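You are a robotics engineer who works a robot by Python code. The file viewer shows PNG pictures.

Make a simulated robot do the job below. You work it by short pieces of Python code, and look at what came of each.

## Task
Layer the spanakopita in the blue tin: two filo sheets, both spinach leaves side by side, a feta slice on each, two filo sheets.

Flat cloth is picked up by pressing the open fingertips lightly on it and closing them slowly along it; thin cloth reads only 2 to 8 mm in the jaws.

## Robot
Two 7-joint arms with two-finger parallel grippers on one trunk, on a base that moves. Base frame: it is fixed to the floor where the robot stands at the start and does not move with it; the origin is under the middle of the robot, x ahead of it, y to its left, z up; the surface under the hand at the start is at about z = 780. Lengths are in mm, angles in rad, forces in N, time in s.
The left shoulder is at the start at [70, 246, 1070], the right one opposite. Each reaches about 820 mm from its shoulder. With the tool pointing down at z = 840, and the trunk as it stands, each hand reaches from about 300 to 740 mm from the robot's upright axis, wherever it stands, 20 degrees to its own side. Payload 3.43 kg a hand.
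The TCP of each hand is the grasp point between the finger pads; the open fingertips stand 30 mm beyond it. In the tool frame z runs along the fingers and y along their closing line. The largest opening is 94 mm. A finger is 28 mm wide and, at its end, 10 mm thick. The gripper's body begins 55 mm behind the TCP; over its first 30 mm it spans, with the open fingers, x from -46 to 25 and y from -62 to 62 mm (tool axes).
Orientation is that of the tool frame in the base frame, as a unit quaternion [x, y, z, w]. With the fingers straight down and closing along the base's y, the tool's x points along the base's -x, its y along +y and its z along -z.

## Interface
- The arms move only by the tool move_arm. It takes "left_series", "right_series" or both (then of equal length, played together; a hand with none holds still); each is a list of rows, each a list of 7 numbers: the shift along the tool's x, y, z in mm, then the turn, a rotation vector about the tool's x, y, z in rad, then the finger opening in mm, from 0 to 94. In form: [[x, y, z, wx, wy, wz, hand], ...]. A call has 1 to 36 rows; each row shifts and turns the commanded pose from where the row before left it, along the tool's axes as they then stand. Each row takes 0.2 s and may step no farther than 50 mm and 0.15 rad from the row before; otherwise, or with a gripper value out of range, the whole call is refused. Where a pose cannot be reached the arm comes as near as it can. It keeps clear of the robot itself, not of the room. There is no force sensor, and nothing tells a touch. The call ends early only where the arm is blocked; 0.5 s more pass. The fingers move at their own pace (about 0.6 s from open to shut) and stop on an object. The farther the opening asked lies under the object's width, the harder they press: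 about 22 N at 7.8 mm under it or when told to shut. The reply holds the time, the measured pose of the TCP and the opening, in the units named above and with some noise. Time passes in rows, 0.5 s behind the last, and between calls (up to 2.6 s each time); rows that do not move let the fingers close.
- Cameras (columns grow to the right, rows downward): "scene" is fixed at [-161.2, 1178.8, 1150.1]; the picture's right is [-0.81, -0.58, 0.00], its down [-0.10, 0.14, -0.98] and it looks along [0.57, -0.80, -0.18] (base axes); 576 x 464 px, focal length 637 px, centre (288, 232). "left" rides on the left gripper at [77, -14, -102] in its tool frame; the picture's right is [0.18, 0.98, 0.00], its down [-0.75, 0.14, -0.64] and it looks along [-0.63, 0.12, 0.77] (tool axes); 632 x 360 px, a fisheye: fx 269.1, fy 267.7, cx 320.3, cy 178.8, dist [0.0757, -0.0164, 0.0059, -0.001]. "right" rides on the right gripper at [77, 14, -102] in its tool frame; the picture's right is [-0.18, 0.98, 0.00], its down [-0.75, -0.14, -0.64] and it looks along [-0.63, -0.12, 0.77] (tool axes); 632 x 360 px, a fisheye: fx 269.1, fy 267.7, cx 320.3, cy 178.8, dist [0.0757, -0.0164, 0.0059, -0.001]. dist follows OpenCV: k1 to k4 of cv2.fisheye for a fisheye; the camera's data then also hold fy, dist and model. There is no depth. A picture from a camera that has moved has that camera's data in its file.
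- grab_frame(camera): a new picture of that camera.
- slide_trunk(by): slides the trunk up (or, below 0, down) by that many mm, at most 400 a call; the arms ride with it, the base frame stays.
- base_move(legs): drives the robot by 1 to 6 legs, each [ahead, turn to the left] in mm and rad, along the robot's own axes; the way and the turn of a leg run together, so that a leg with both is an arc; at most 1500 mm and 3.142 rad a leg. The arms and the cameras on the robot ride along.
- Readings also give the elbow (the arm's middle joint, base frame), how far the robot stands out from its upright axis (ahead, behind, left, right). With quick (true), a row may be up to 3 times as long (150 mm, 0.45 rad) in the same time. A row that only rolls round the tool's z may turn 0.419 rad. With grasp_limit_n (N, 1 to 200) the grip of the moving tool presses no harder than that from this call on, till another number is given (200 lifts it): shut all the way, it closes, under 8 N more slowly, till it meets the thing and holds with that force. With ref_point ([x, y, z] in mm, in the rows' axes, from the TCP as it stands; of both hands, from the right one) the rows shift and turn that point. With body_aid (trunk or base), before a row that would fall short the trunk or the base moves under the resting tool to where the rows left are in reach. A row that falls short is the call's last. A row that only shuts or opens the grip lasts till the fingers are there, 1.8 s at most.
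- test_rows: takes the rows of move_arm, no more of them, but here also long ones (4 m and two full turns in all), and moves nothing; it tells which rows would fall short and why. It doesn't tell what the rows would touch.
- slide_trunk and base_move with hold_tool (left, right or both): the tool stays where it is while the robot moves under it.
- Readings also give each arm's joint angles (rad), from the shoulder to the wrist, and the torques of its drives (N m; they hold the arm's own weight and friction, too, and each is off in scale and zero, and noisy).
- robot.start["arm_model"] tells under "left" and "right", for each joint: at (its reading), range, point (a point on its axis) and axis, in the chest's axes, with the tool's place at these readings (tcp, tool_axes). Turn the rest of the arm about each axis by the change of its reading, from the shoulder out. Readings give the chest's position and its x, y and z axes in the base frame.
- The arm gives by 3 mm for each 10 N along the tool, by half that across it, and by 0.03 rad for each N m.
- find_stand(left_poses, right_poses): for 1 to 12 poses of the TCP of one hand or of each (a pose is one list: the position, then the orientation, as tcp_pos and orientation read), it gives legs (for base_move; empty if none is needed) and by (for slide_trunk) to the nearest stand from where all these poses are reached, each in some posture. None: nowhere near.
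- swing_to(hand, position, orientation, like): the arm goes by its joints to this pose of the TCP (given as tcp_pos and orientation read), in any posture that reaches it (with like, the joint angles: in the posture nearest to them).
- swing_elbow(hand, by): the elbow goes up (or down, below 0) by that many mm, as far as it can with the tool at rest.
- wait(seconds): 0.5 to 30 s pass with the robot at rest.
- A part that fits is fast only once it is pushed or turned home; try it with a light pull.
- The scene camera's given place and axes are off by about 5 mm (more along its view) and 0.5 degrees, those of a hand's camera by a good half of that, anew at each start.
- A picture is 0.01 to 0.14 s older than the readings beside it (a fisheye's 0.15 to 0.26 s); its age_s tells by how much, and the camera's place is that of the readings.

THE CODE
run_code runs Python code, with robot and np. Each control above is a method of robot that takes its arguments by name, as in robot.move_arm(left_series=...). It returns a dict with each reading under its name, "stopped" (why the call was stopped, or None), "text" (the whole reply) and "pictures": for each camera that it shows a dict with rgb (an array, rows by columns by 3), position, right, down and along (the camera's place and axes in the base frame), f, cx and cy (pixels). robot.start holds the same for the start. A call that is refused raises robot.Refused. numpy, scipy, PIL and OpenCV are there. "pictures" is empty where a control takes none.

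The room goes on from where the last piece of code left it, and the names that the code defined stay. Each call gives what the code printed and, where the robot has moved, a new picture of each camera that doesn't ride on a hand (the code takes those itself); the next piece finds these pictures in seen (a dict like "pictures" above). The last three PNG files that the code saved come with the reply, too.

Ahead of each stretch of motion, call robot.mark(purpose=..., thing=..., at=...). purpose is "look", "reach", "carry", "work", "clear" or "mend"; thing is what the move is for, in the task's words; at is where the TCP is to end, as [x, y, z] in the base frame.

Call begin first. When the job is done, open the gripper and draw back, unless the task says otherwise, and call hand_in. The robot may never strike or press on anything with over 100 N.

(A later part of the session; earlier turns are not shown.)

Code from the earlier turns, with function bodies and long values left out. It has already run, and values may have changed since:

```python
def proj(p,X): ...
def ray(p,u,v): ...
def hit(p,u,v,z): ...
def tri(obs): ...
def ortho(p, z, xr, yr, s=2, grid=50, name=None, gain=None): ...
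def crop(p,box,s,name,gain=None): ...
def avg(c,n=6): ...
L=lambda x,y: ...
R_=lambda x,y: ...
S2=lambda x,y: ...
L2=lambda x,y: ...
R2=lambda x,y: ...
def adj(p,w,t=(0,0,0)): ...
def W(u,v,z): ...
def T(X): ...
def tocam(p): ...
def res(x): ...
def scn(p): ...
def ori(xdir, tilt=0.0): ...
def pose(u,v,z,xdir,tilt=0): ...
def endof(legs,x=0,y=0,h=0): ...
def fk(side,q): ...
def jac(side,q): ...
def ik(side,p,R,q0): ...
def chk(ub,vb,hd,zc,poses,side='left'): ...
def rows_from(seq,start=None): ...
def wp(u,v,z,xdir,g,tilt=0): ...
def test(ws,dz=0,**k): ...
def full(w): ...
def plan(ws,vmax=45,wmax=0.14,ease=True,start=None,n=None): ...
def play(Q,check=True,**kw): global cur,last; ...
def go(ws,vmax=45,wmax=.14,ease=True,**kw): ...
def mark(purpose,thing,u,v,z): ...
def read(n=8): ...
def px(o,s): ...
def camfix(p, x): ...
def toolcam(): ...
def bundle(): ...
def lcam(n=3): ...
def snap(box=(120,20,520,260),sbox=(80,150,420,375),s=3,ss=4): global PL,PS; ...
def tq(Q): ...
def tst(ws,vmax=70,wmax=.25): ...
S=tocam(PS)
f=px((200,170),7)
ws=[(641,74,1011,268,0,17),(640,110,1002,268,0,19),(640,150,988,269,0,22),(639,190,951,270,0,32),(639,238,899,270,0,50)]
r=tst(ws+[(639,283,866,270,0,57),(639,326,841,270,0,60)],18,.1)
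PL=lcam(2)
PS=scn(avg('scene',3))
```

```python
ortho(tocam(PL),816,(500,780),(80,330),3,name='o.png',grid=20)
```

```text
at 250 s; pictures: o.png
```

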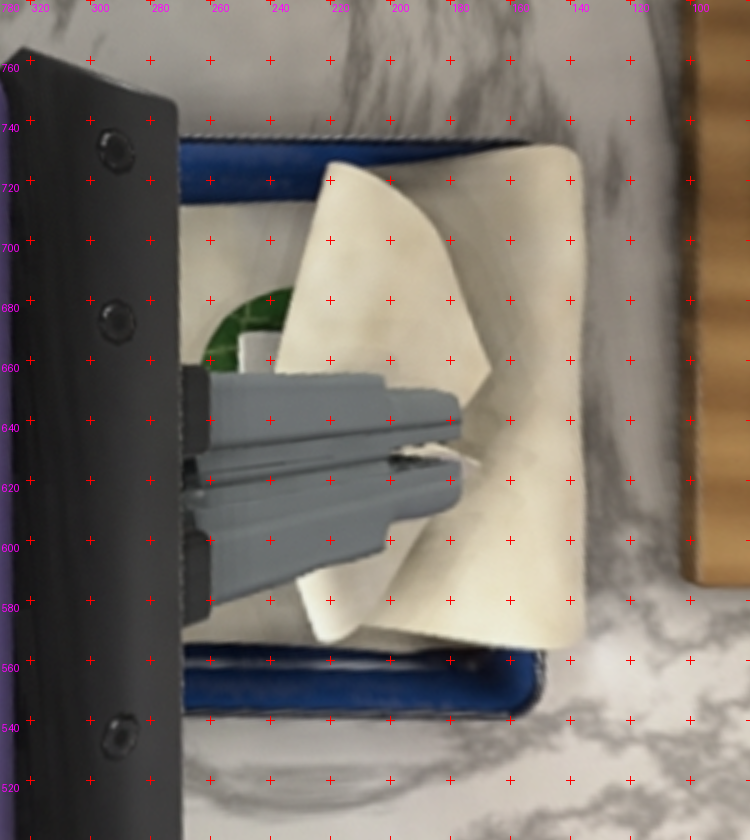

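```python
ws=[(633,283,866,270,0,57),(632,326,842,270,0,60)]
r=tst(ws,16,.1); print(r)
if 'every row' in r[1]:
    go(ws,vmax=16,wmax=.1)
PL=lcam(2); PS=scn(avg('scene',3))
crop(PL,(0,0,632,360),2,'h.png')
crop(PS,(100,220,320,385),5,'s.png')
ortho(tocam(PL),800,(500,780),(100,400),3,name='o.png',grid=20)
```

```text
(7, 'every row is in reach')
t 252.1 stop None tcp [631.5 327.1 843.6] cmd [632. 326. 842. 270.   0.  60.] rot err [ 0.01  -0.001 -0.004] open 3.1 tq [0.53, -14.0, -1.46, -3.23, 0.01, -0.43, 0.2]
at 252 s; pictures: scene, h.png, s.png, o.png
```

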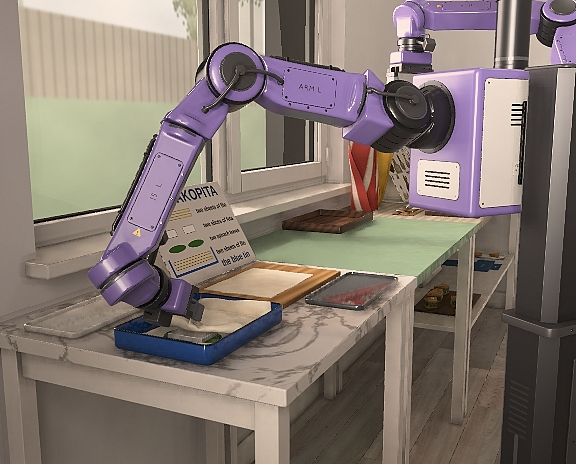

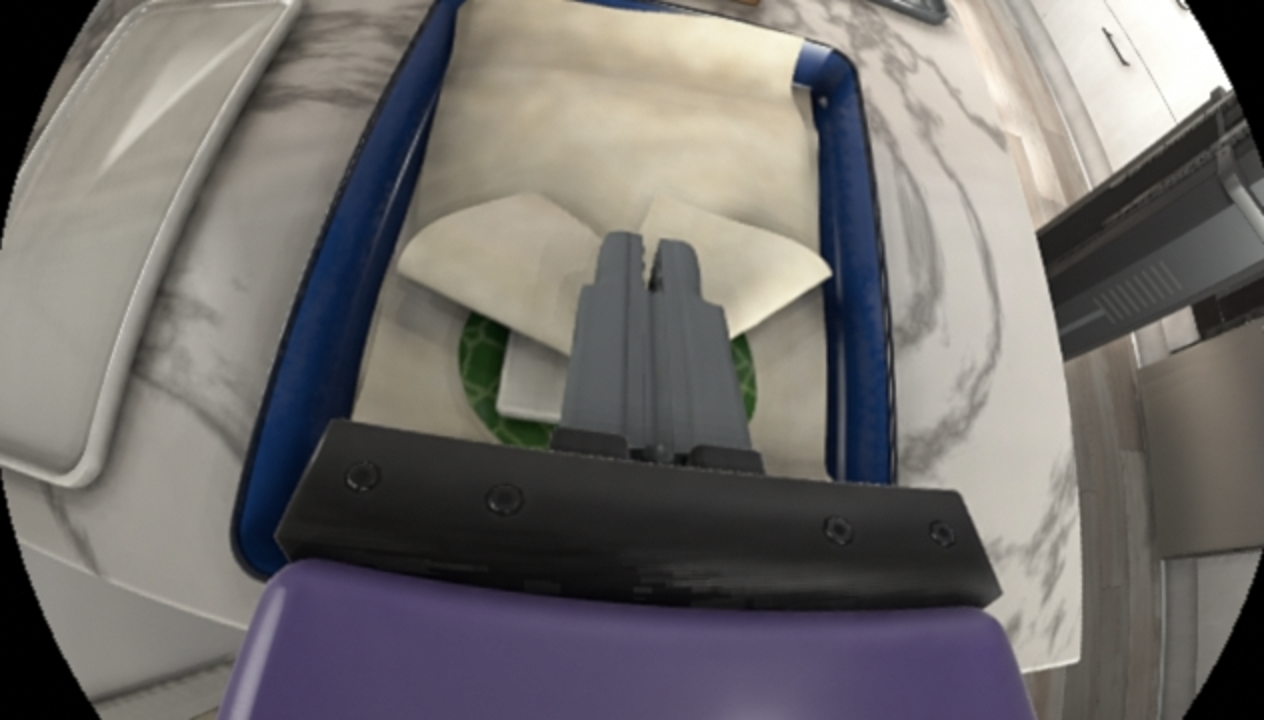

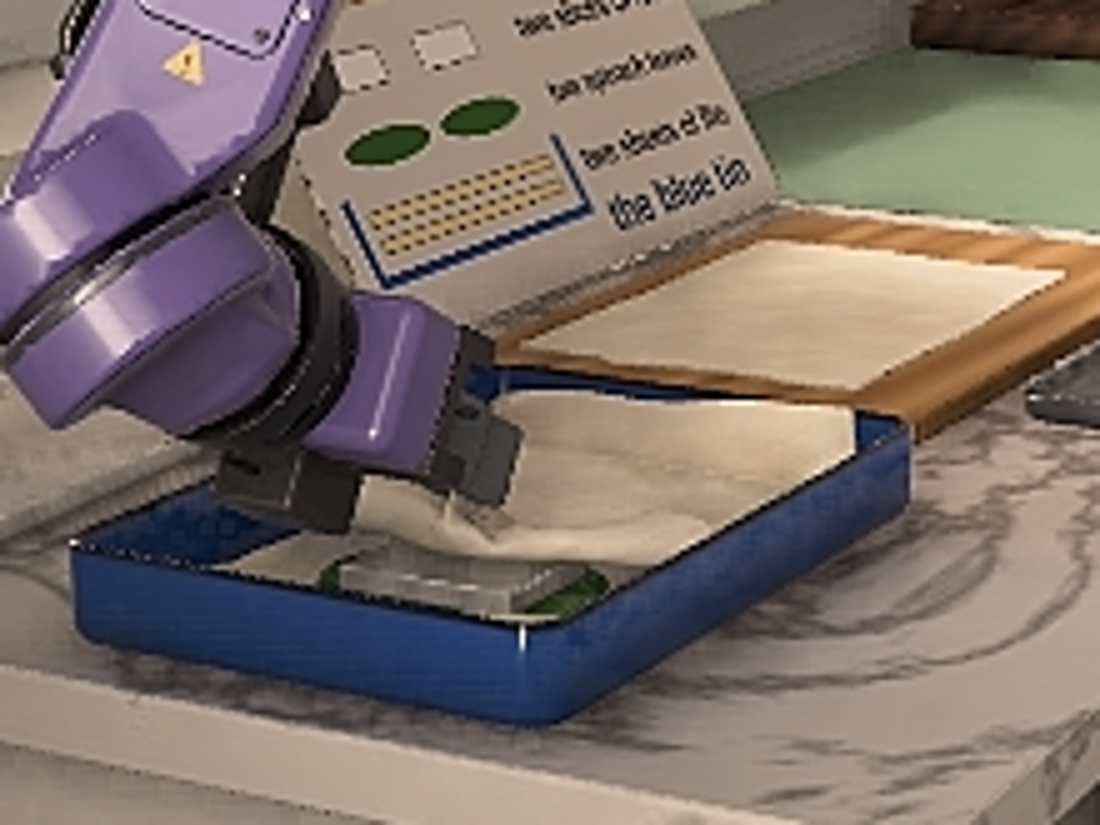

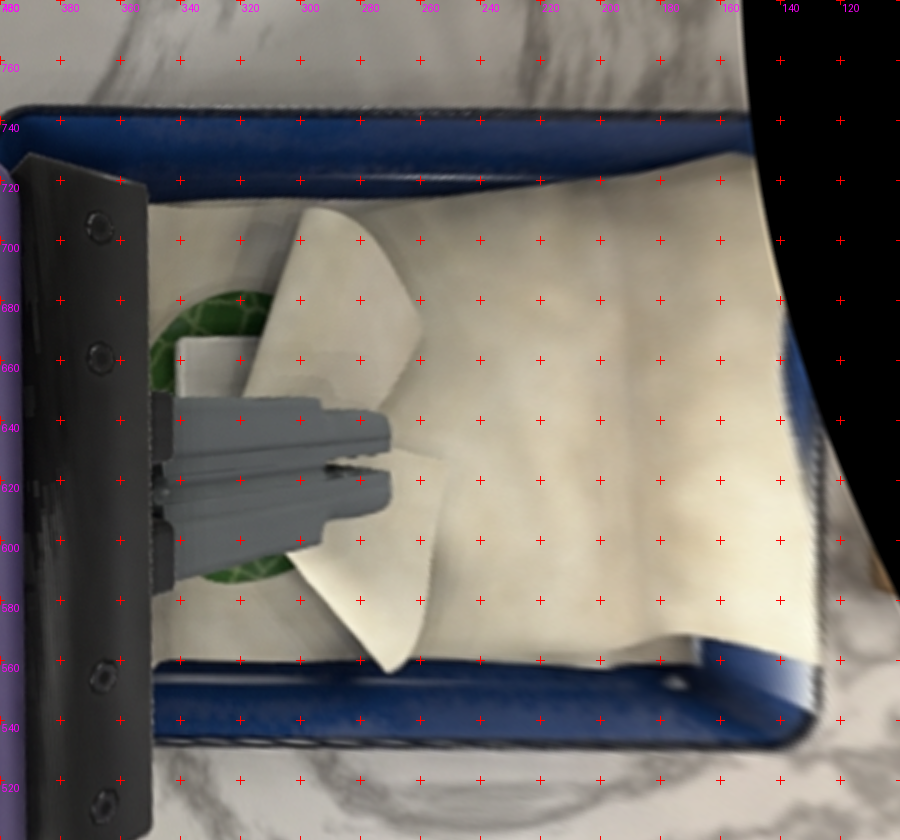

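```python
play(np.array([[632.5,331,842,270,0,60],[633,337,841.5,270,0,60],[633.5,342,841,270,0,60]],float))
PL=lcam(2); PS=scn(avg('scene',3))
crop(PL,(0,0,632,360),2,'h.png')
crop(PS,(100,220,320,385),5,'s.png')
ortho(tocam(PL),797,(500,780),(100,400),3,name='o.png',grid=20)
```

```text
t 253.3 stop None tcp [630.7 343.3 842.7] cmd [633.5 342.  841.  270.    0.   60. ] rot err [ 0.011 -0.004 -0.005] open 3.1 tq [-0.28, -14.04, -1.94, -3.99, 0.12, -0.57, 0.22]
at 254 s; pictures: scene, h.png, s.png, o.png
```

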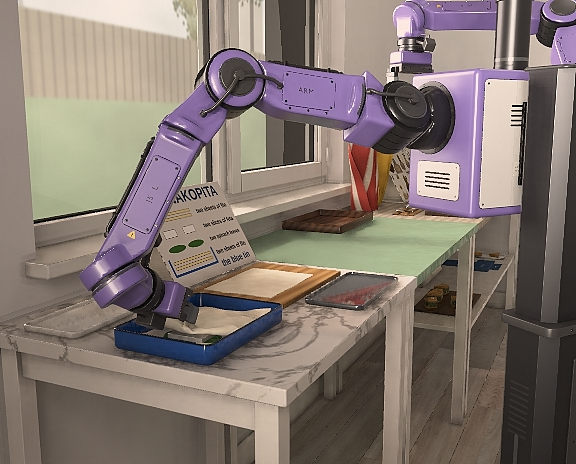

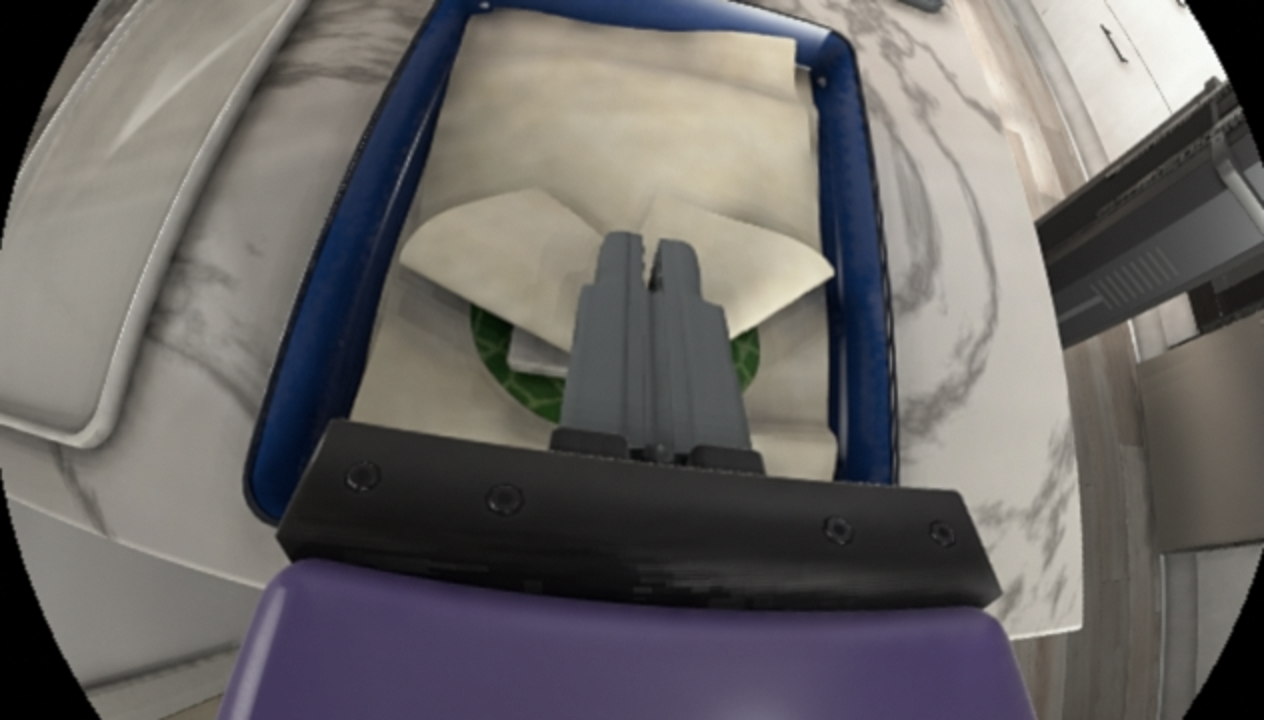

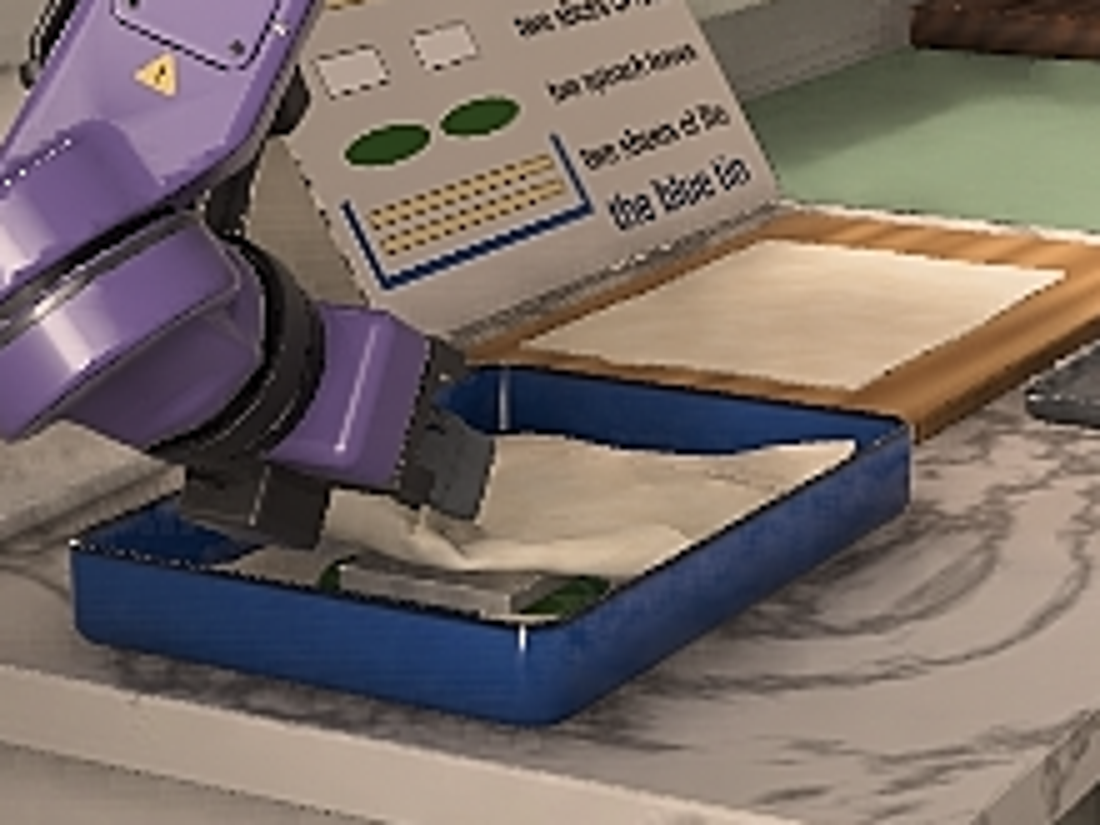

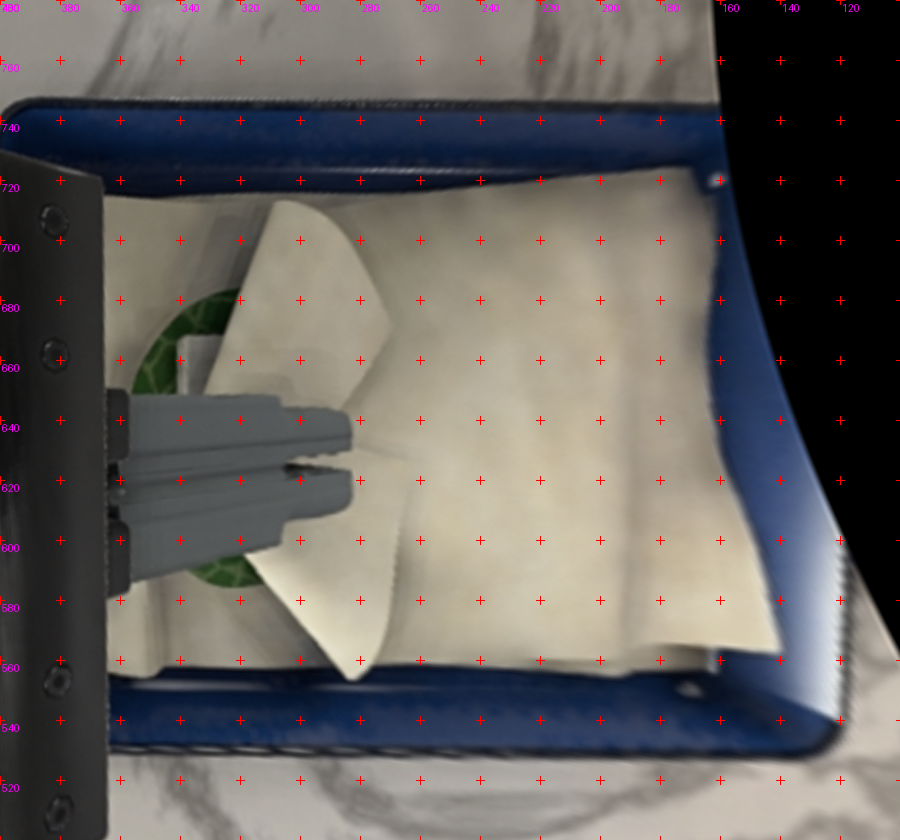

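```python
play(np.array([[637,344,841,270,0,60],[640,346,840,270,0,60]],float))
PL=lcam(2)
ortho(tocam(PL),797,(500,780),(100,400),3,name='o0.png',grid=20)
mark('clear','third filo sheet',640,330,893)
play(np.array([[640,346,840,270,20,60],[640,348,843,270,45,60],[640,352,855,270,60,57],[640,352,872,270,60,51],[640,344,886,270,60,44],[640,330,893,270,60,37]],float))
PL=lcam(2); PS=scn(avg('scene',3))
crop(PS,(100,220,320,385),5,'s.png')
ortho(tocam(PL),802,(520,760),(130,420),3,name='o.png',grid=20)
```

```text
t 254.4 stop None tcp [638.7 347.7 842.8] cmd [640. 346. 840. 270.   0.  60.] rot err [ 0.008 -0.005 -0.003] open 3.1 tq [1.03, -14.27, -1.65, -4.11, 0.15, -0.44, 0.19]
t 256.5 stop None tcp [639.1 332.8 895.3] cmd [640. 330. 893. 270.  60.  37.] rot err [ 0.005 -0.005 -0.008] open 60.1 tq [2.45, -11.68, -3.77, -3.23, -0.11, -0.39, 0.25]
at 256 s; pictures: scene, o0.png, s.png, o.png
```

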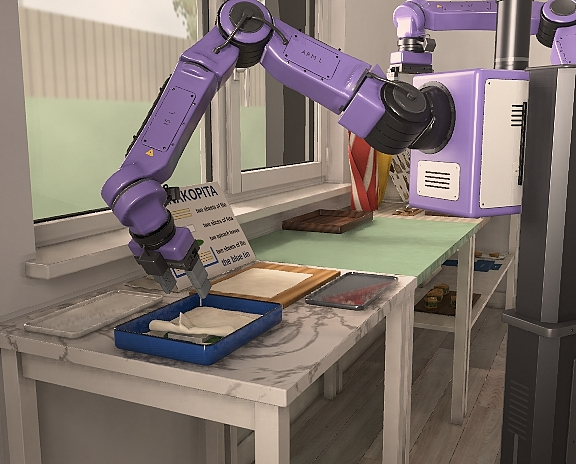

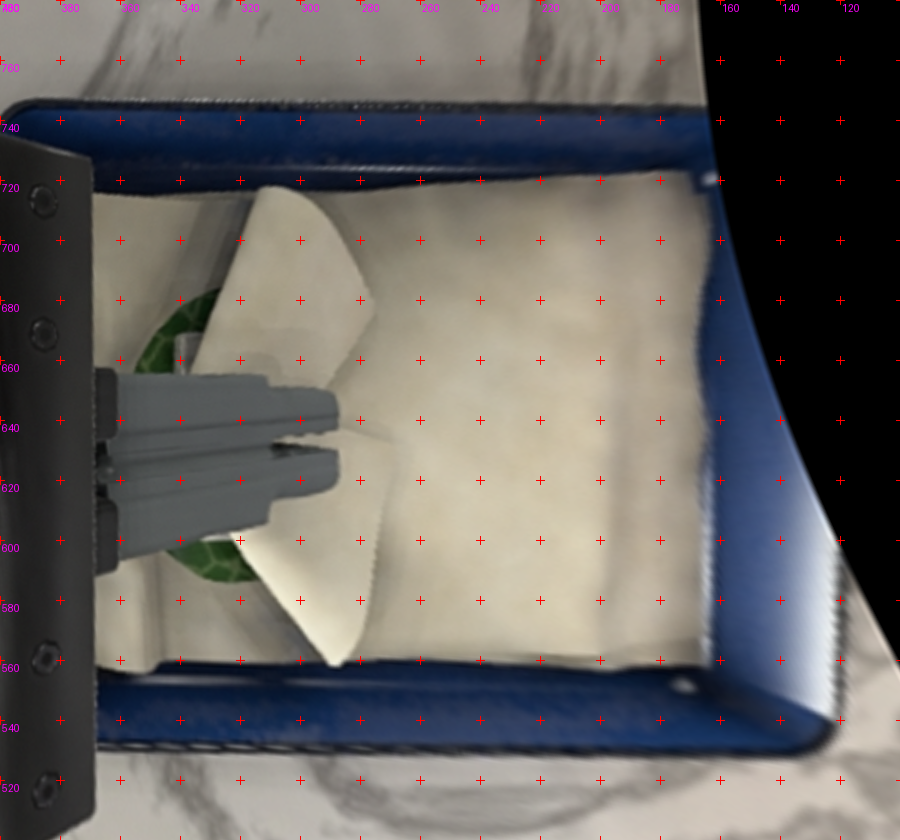

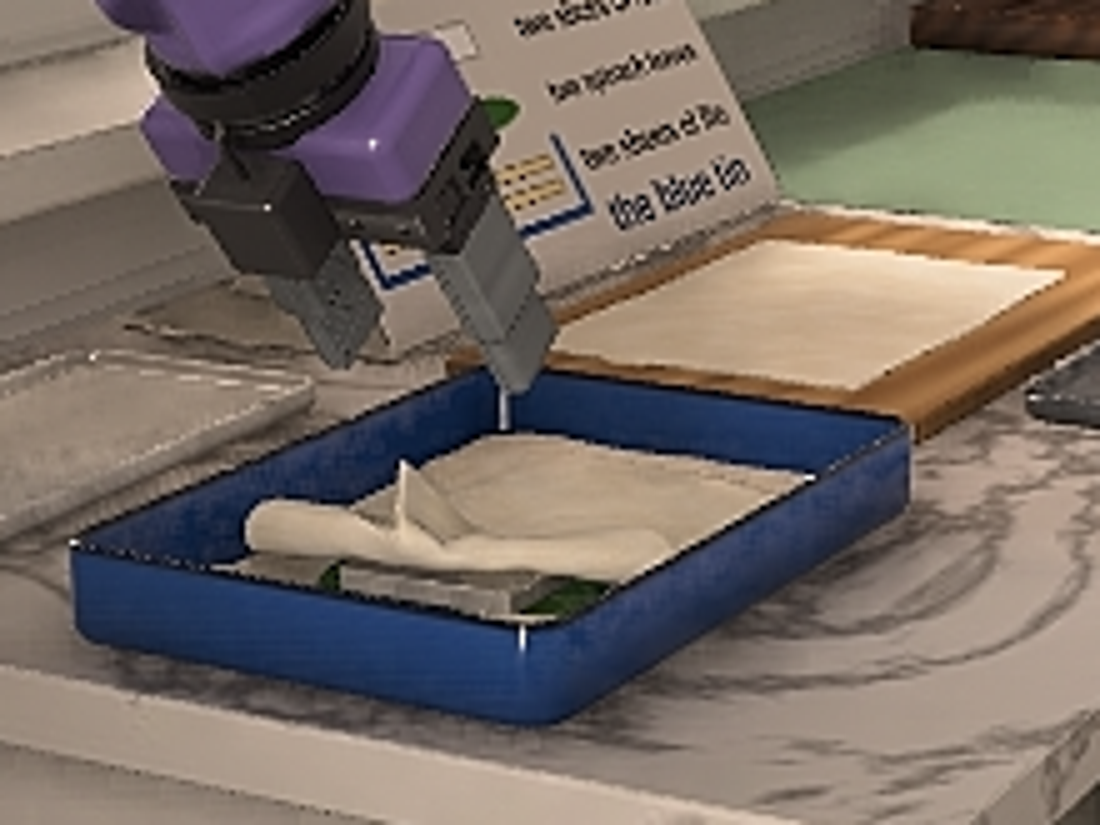

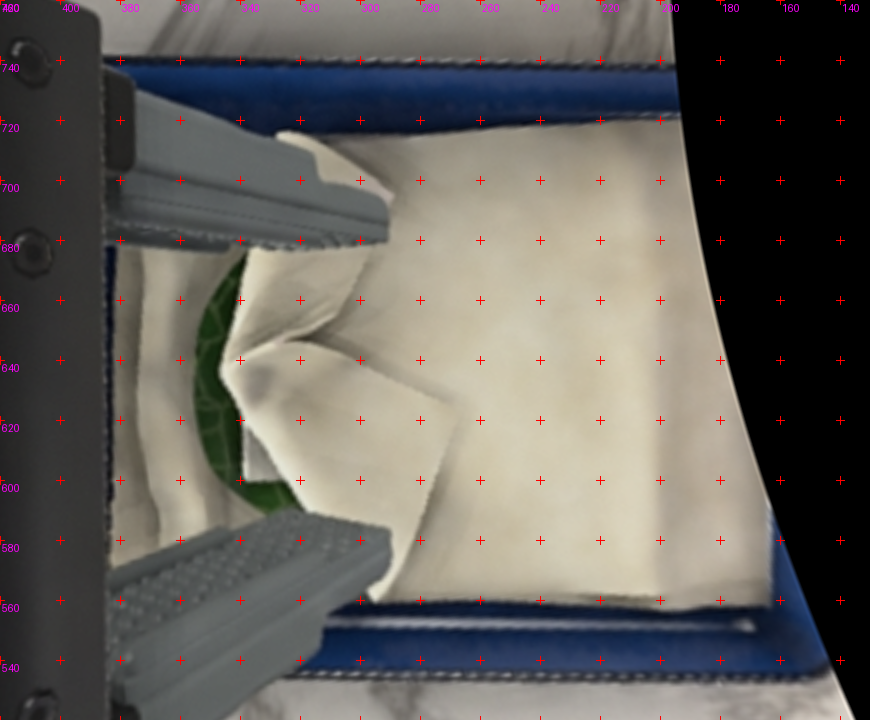

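```python
mark('work','smooth the third filo sheet flat',640,366,830)
ws=[(648,300,878,270,25,18),(654,281,852,270,2,3),(654,280,834,270,0,0)]
r=tst(ws+[(640,366,829,270,94,0)],22,.13); print(r)
if 'every row' in r[1]:
    go(ws,vmax=22,wmax=.13)
PL=lcam(3); PS=scn(avg('scene',3))
crop(PL,(120,0,520,360),2,'h.png')
crop(PS,(100,250,300,385),6,'s.png')
ortho(tocam(PL),801,(520,760),(130,420),3,name='o.png',grid=20)
```

```text
(10, 'every row is in reach')
t 258.4 stop None tcp [653.1 283.  836.5] cmd [654. 280. 834. 270.   0.  -0.] rot err [-0.003  0.003 -0.009] open 0.0 tq [7.74, -4.7, -5.42, -1.89, -0.06, 0.1, 0.12]
at 258 s; pictures: scene, h.png, s.png, o.png
```

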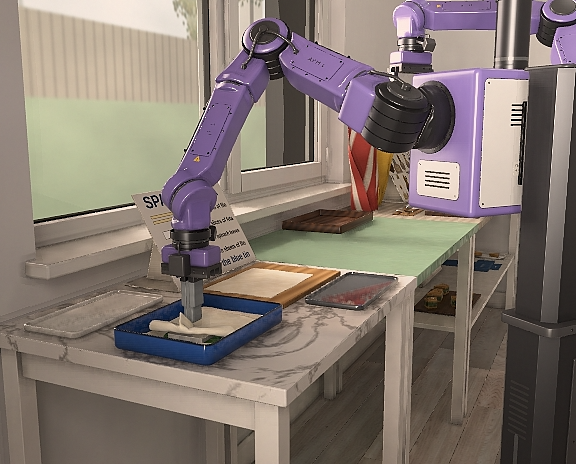

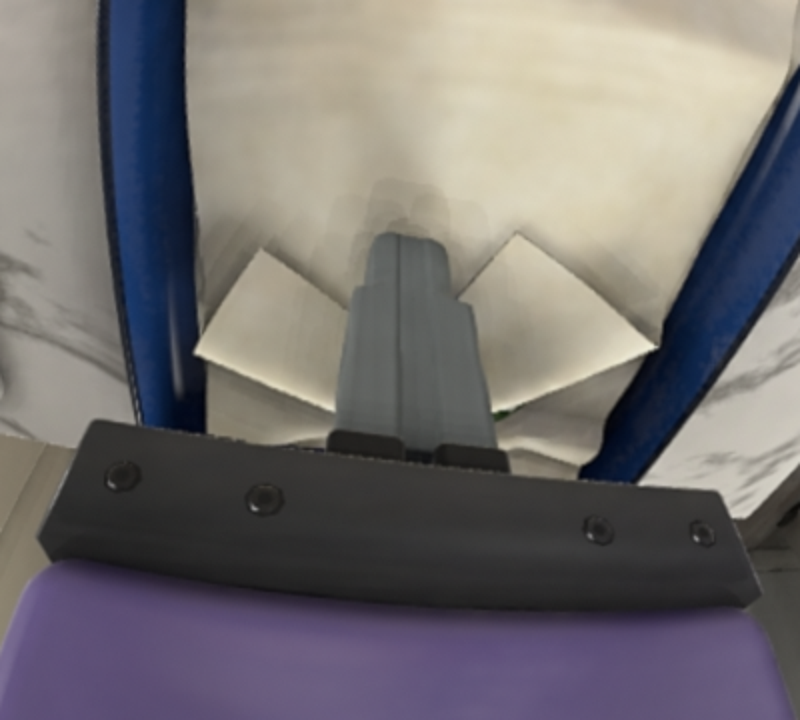

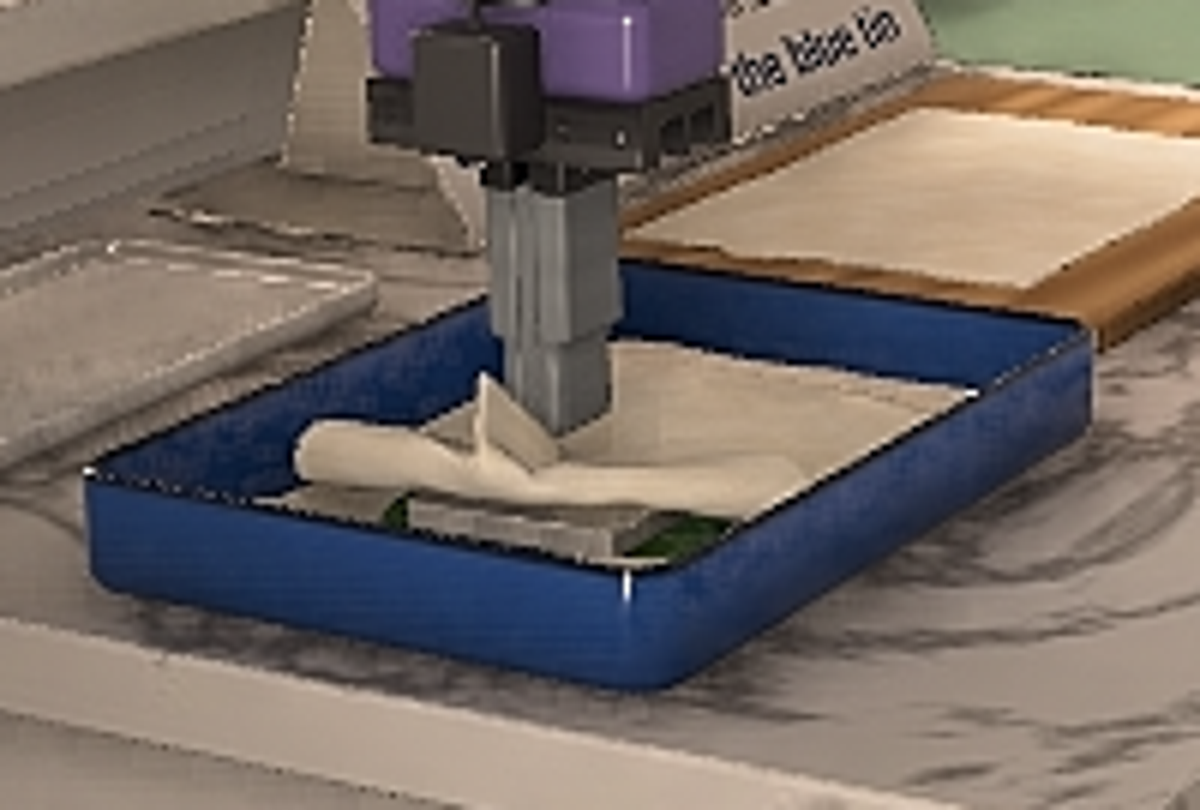

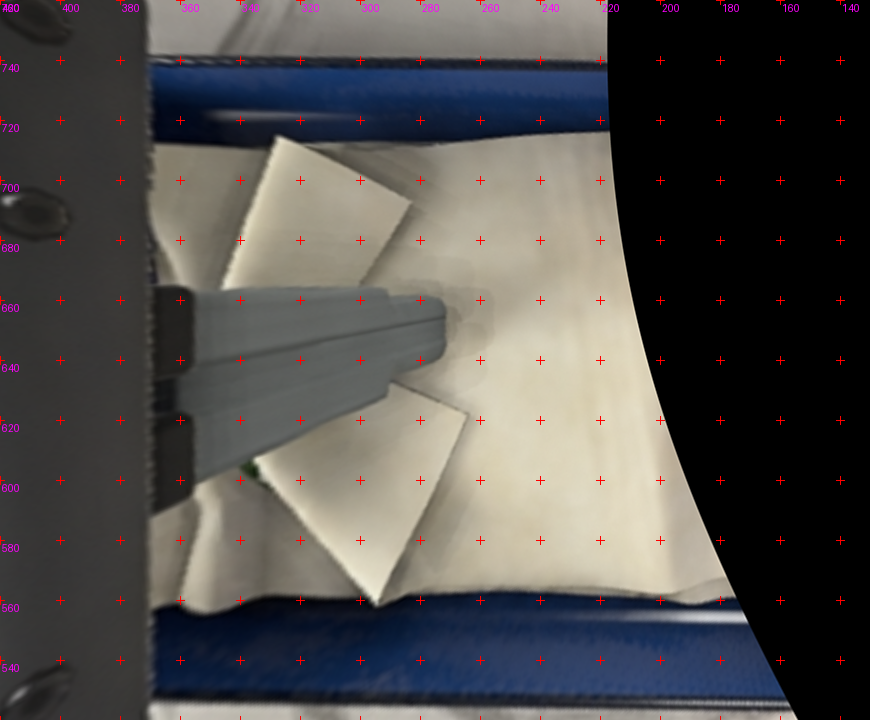

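```python
Q=[(653,284,831.2,0),(651,292,830.7,0),(649,300,830.7,0),(647,308,830.7,8),(644,316,830.7,24),(641,324,830.7,42),(638,332,830.7,60),(636,340,830.7,78),(634,348,830.3,94),(633,356,829.5,94),(633,363,828.5,94),(633,367,828,94)]
play(np.array([[u,v,z,270,g,0] for u,v,z,g in Q],float))
PL=lcam(3); PS=scn(avg('scene',3))
crop(PL,(120,0,520,360),2,'h.png')
crop(PS,(100,250,300,385),6,'s.png')
ortho(tocam(PL),797,(520,760),(130,420),3,name='o.png',grid=20)
```

```text
t 261.3 stop None tcp [631.  368.8 829. ] cmd [633. 367. 828. 270.  94.   0.] rot err [-0.     0.003 -0.009] open 93.8 tq [5.46, -5.92, -5.82, -2.05, -0.1, 0.09, 0.11]
at 261 s; pictures: scene, h.png, s.png, o.png
```

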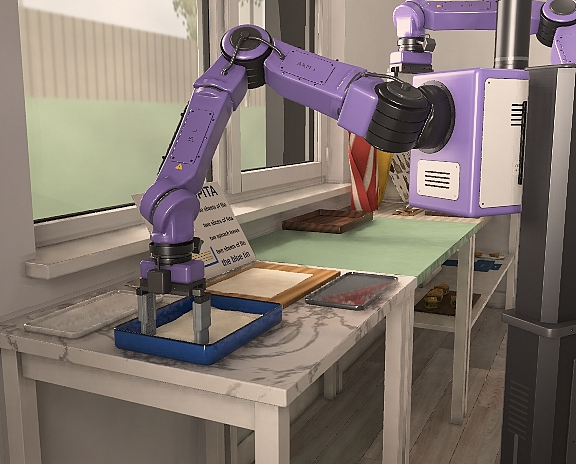

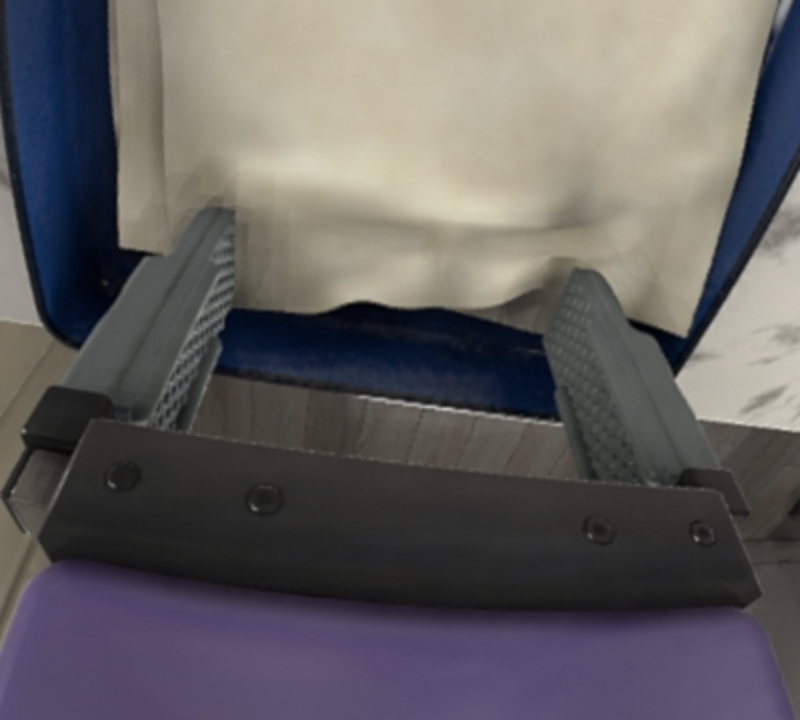

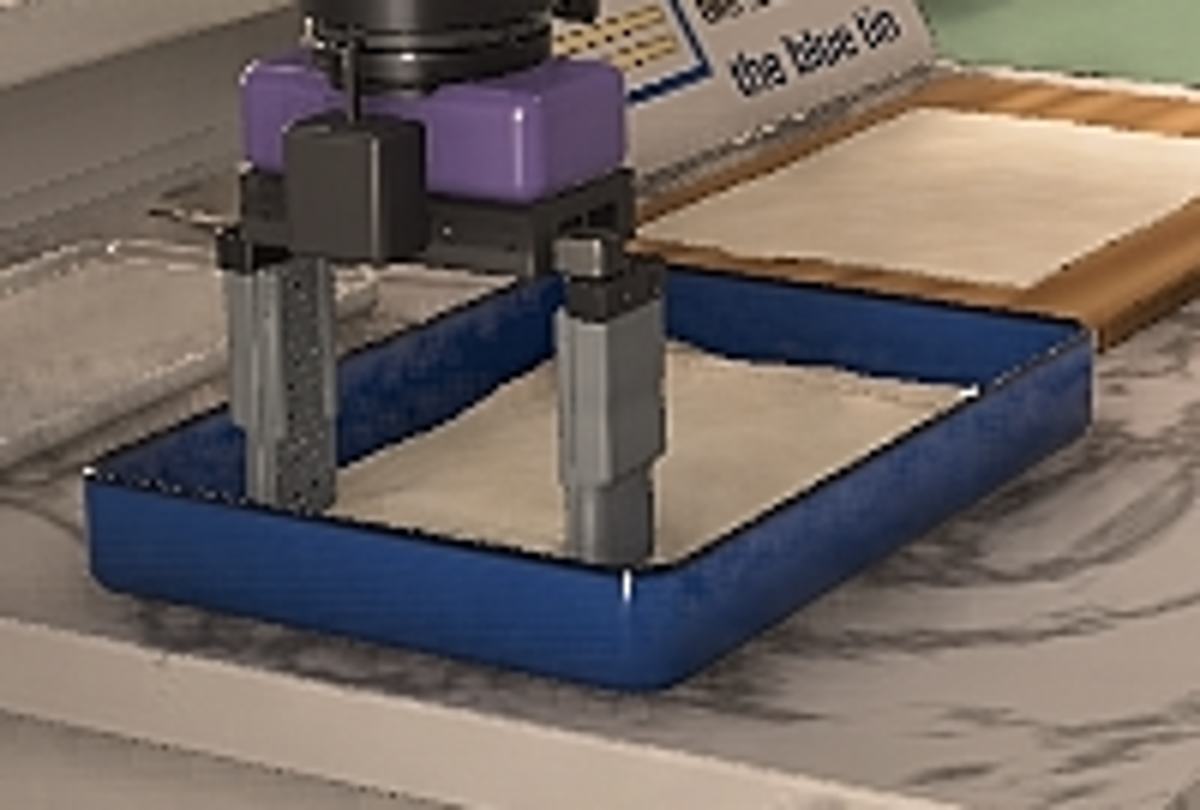

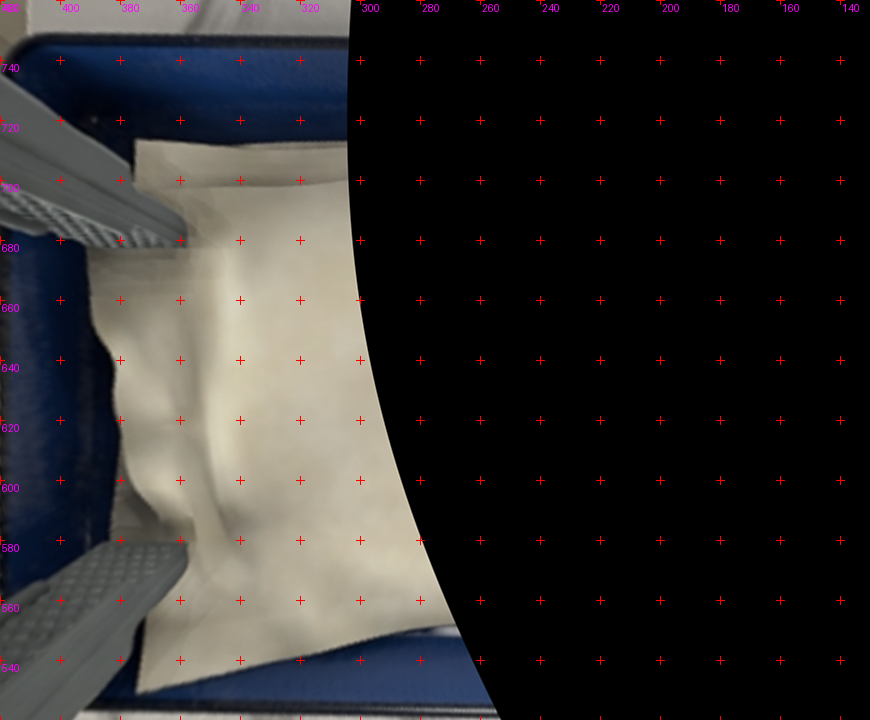

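```python
mark('work','slide the third filo sheet square in the tin',648,367,819)
Q=[(633,367,823,270),(633,367,819.5,270),(633,367,818,270),(636,367,818,269.2),(640,367,818,268.1),(644,367,818,267),(648,367,818,266),(649.5,367,818,265.6)]
play(np.array([[u,v,z,x,94,0] for u,v,z,x in Q],float))
PL=lcam(3)
ortho(tocam(PL),792,(520,760),(270,420),3,name='o0.png',grid=20)
crop(PL,(120,0,520,360),2,'h.png')
```

```text
t 263.3 stop None tcp [648.3 368.5 818.7] cmd [649.5 367.  818.  265.6  94.    0. ] rot err [ 0.004 -0.001 -0.006] open 93.8 tq [6.53, -6.83, -6.37, -1.93, 0.03, 0.14, 0.18]
at 263 s; pictures: scene, o0.png, h.png
```

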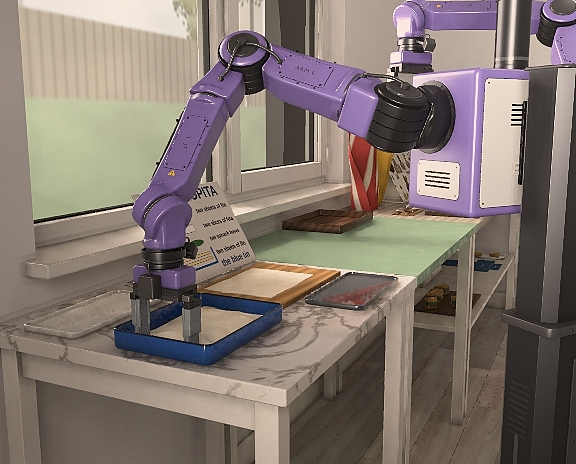

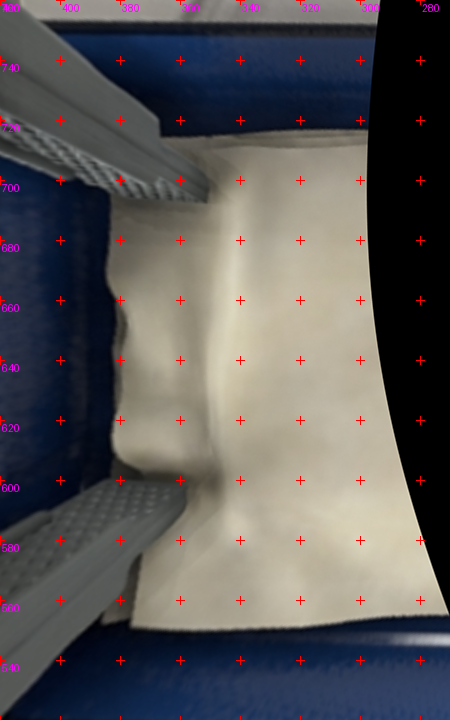

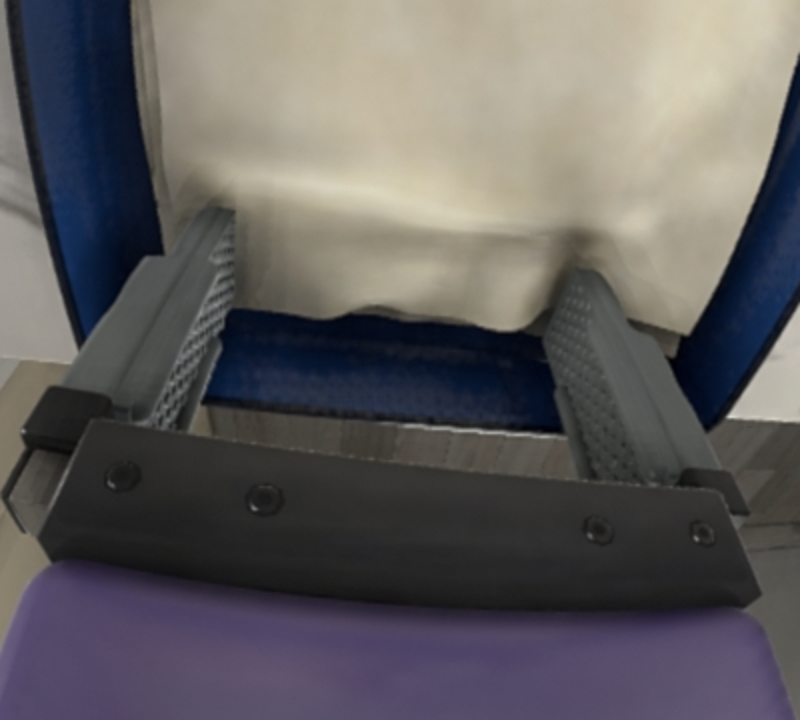

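```python
mark('reach','fourth filo sheet',699,-173,823)
ws=[(649.5,367,832,265.6,94),(650,355,868,266,94),(652,285,905,268,94)]
r=tst(ws+[(680,0,890,270,94),(699,-173,855,270,94)],40,.13); print(r)
if 'every row' in r[1]:
    go(ws,vmax=32,wmax=.13)
PL=lcam(3); PS=scn(avg('scene',3))
crop(PL,(60,0,580,300),2,'h.png')
crop(PS,(100,250,300,385),6,'s.png')
ortho(tocam(PL),795,(520,760),(130,420),3,name='o.png',grid=20)
```

```text
(15, 'every row is in reach')
t 265.0 stop None tcp [652.3 287.3 908.8] cmd [652. 285. 905. 268.  94.   0.] rot err [ 0.    -0.006  0.   ] open 93.8 tq [8.57, -5.52, -6.1, -2.59, -0.18, -0.09, 0.25]
at 265 s; pictures: scene, h.png, s.png, o.png
```

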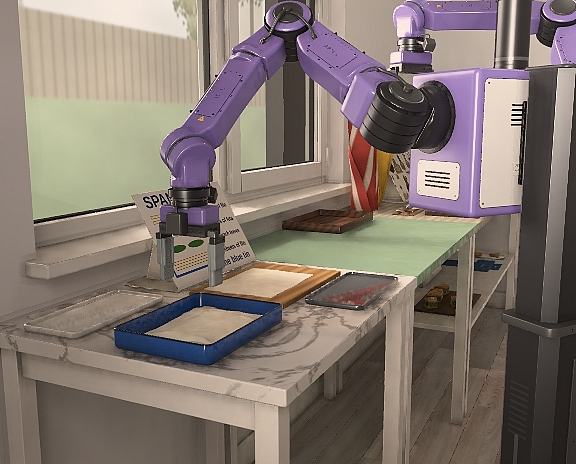

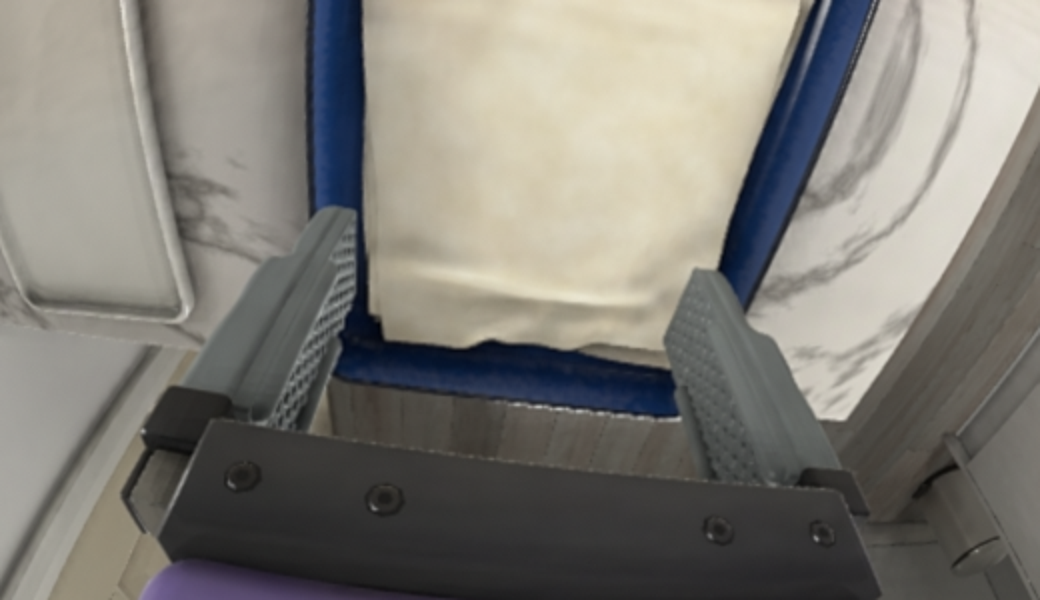

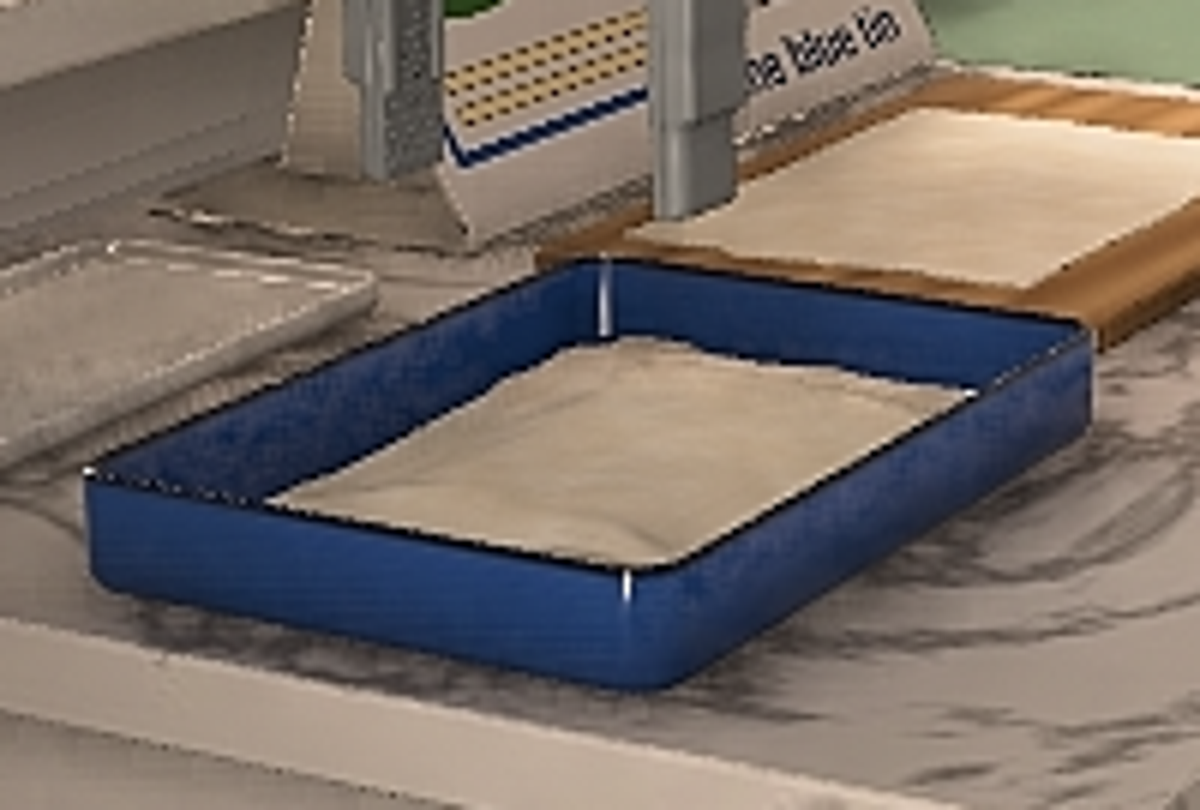

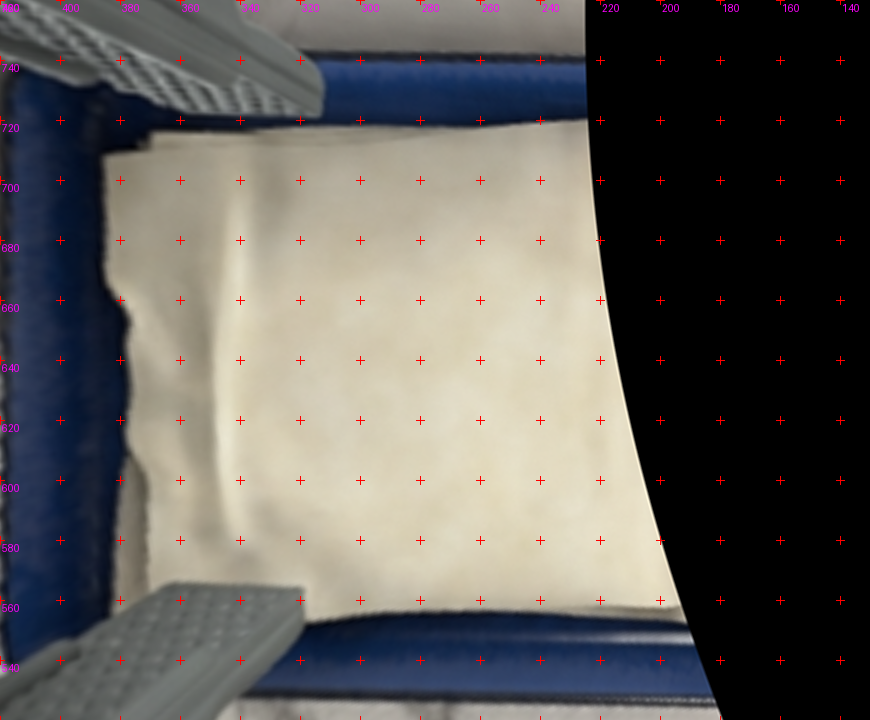

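```python
ws=[(675,60,895,270,94),(696,-135,878,270,94),(699,-174,850,270,94)]
r=tst(ws+[(699,-174,821,270,94)],46,.14); print(r)
if 'every row' in r[1]:
    go(ws,vmax=46,wmax=.14)
PL=lcam(3)
crop(PL,(120,0,520,360),2,'h.png')
ortho(tocam(PL),793.5,(590,810),(-260,-60),4,name='o.png',grid=20)
```

```text
(11, 'every row is in reach')
t 268.0 stop None tcp [ 701.6 -172.6  850.8] cmd [ 699. -174.  850.  270.   94.    0.] rot err [-0.002  0.001 -0.006] open 93.8 tq [15.34, 1.43, -2.55, -4.88, -0.09, 0.1, 0.15]
at 268 s; pictures: scene, h.png, o.png
```

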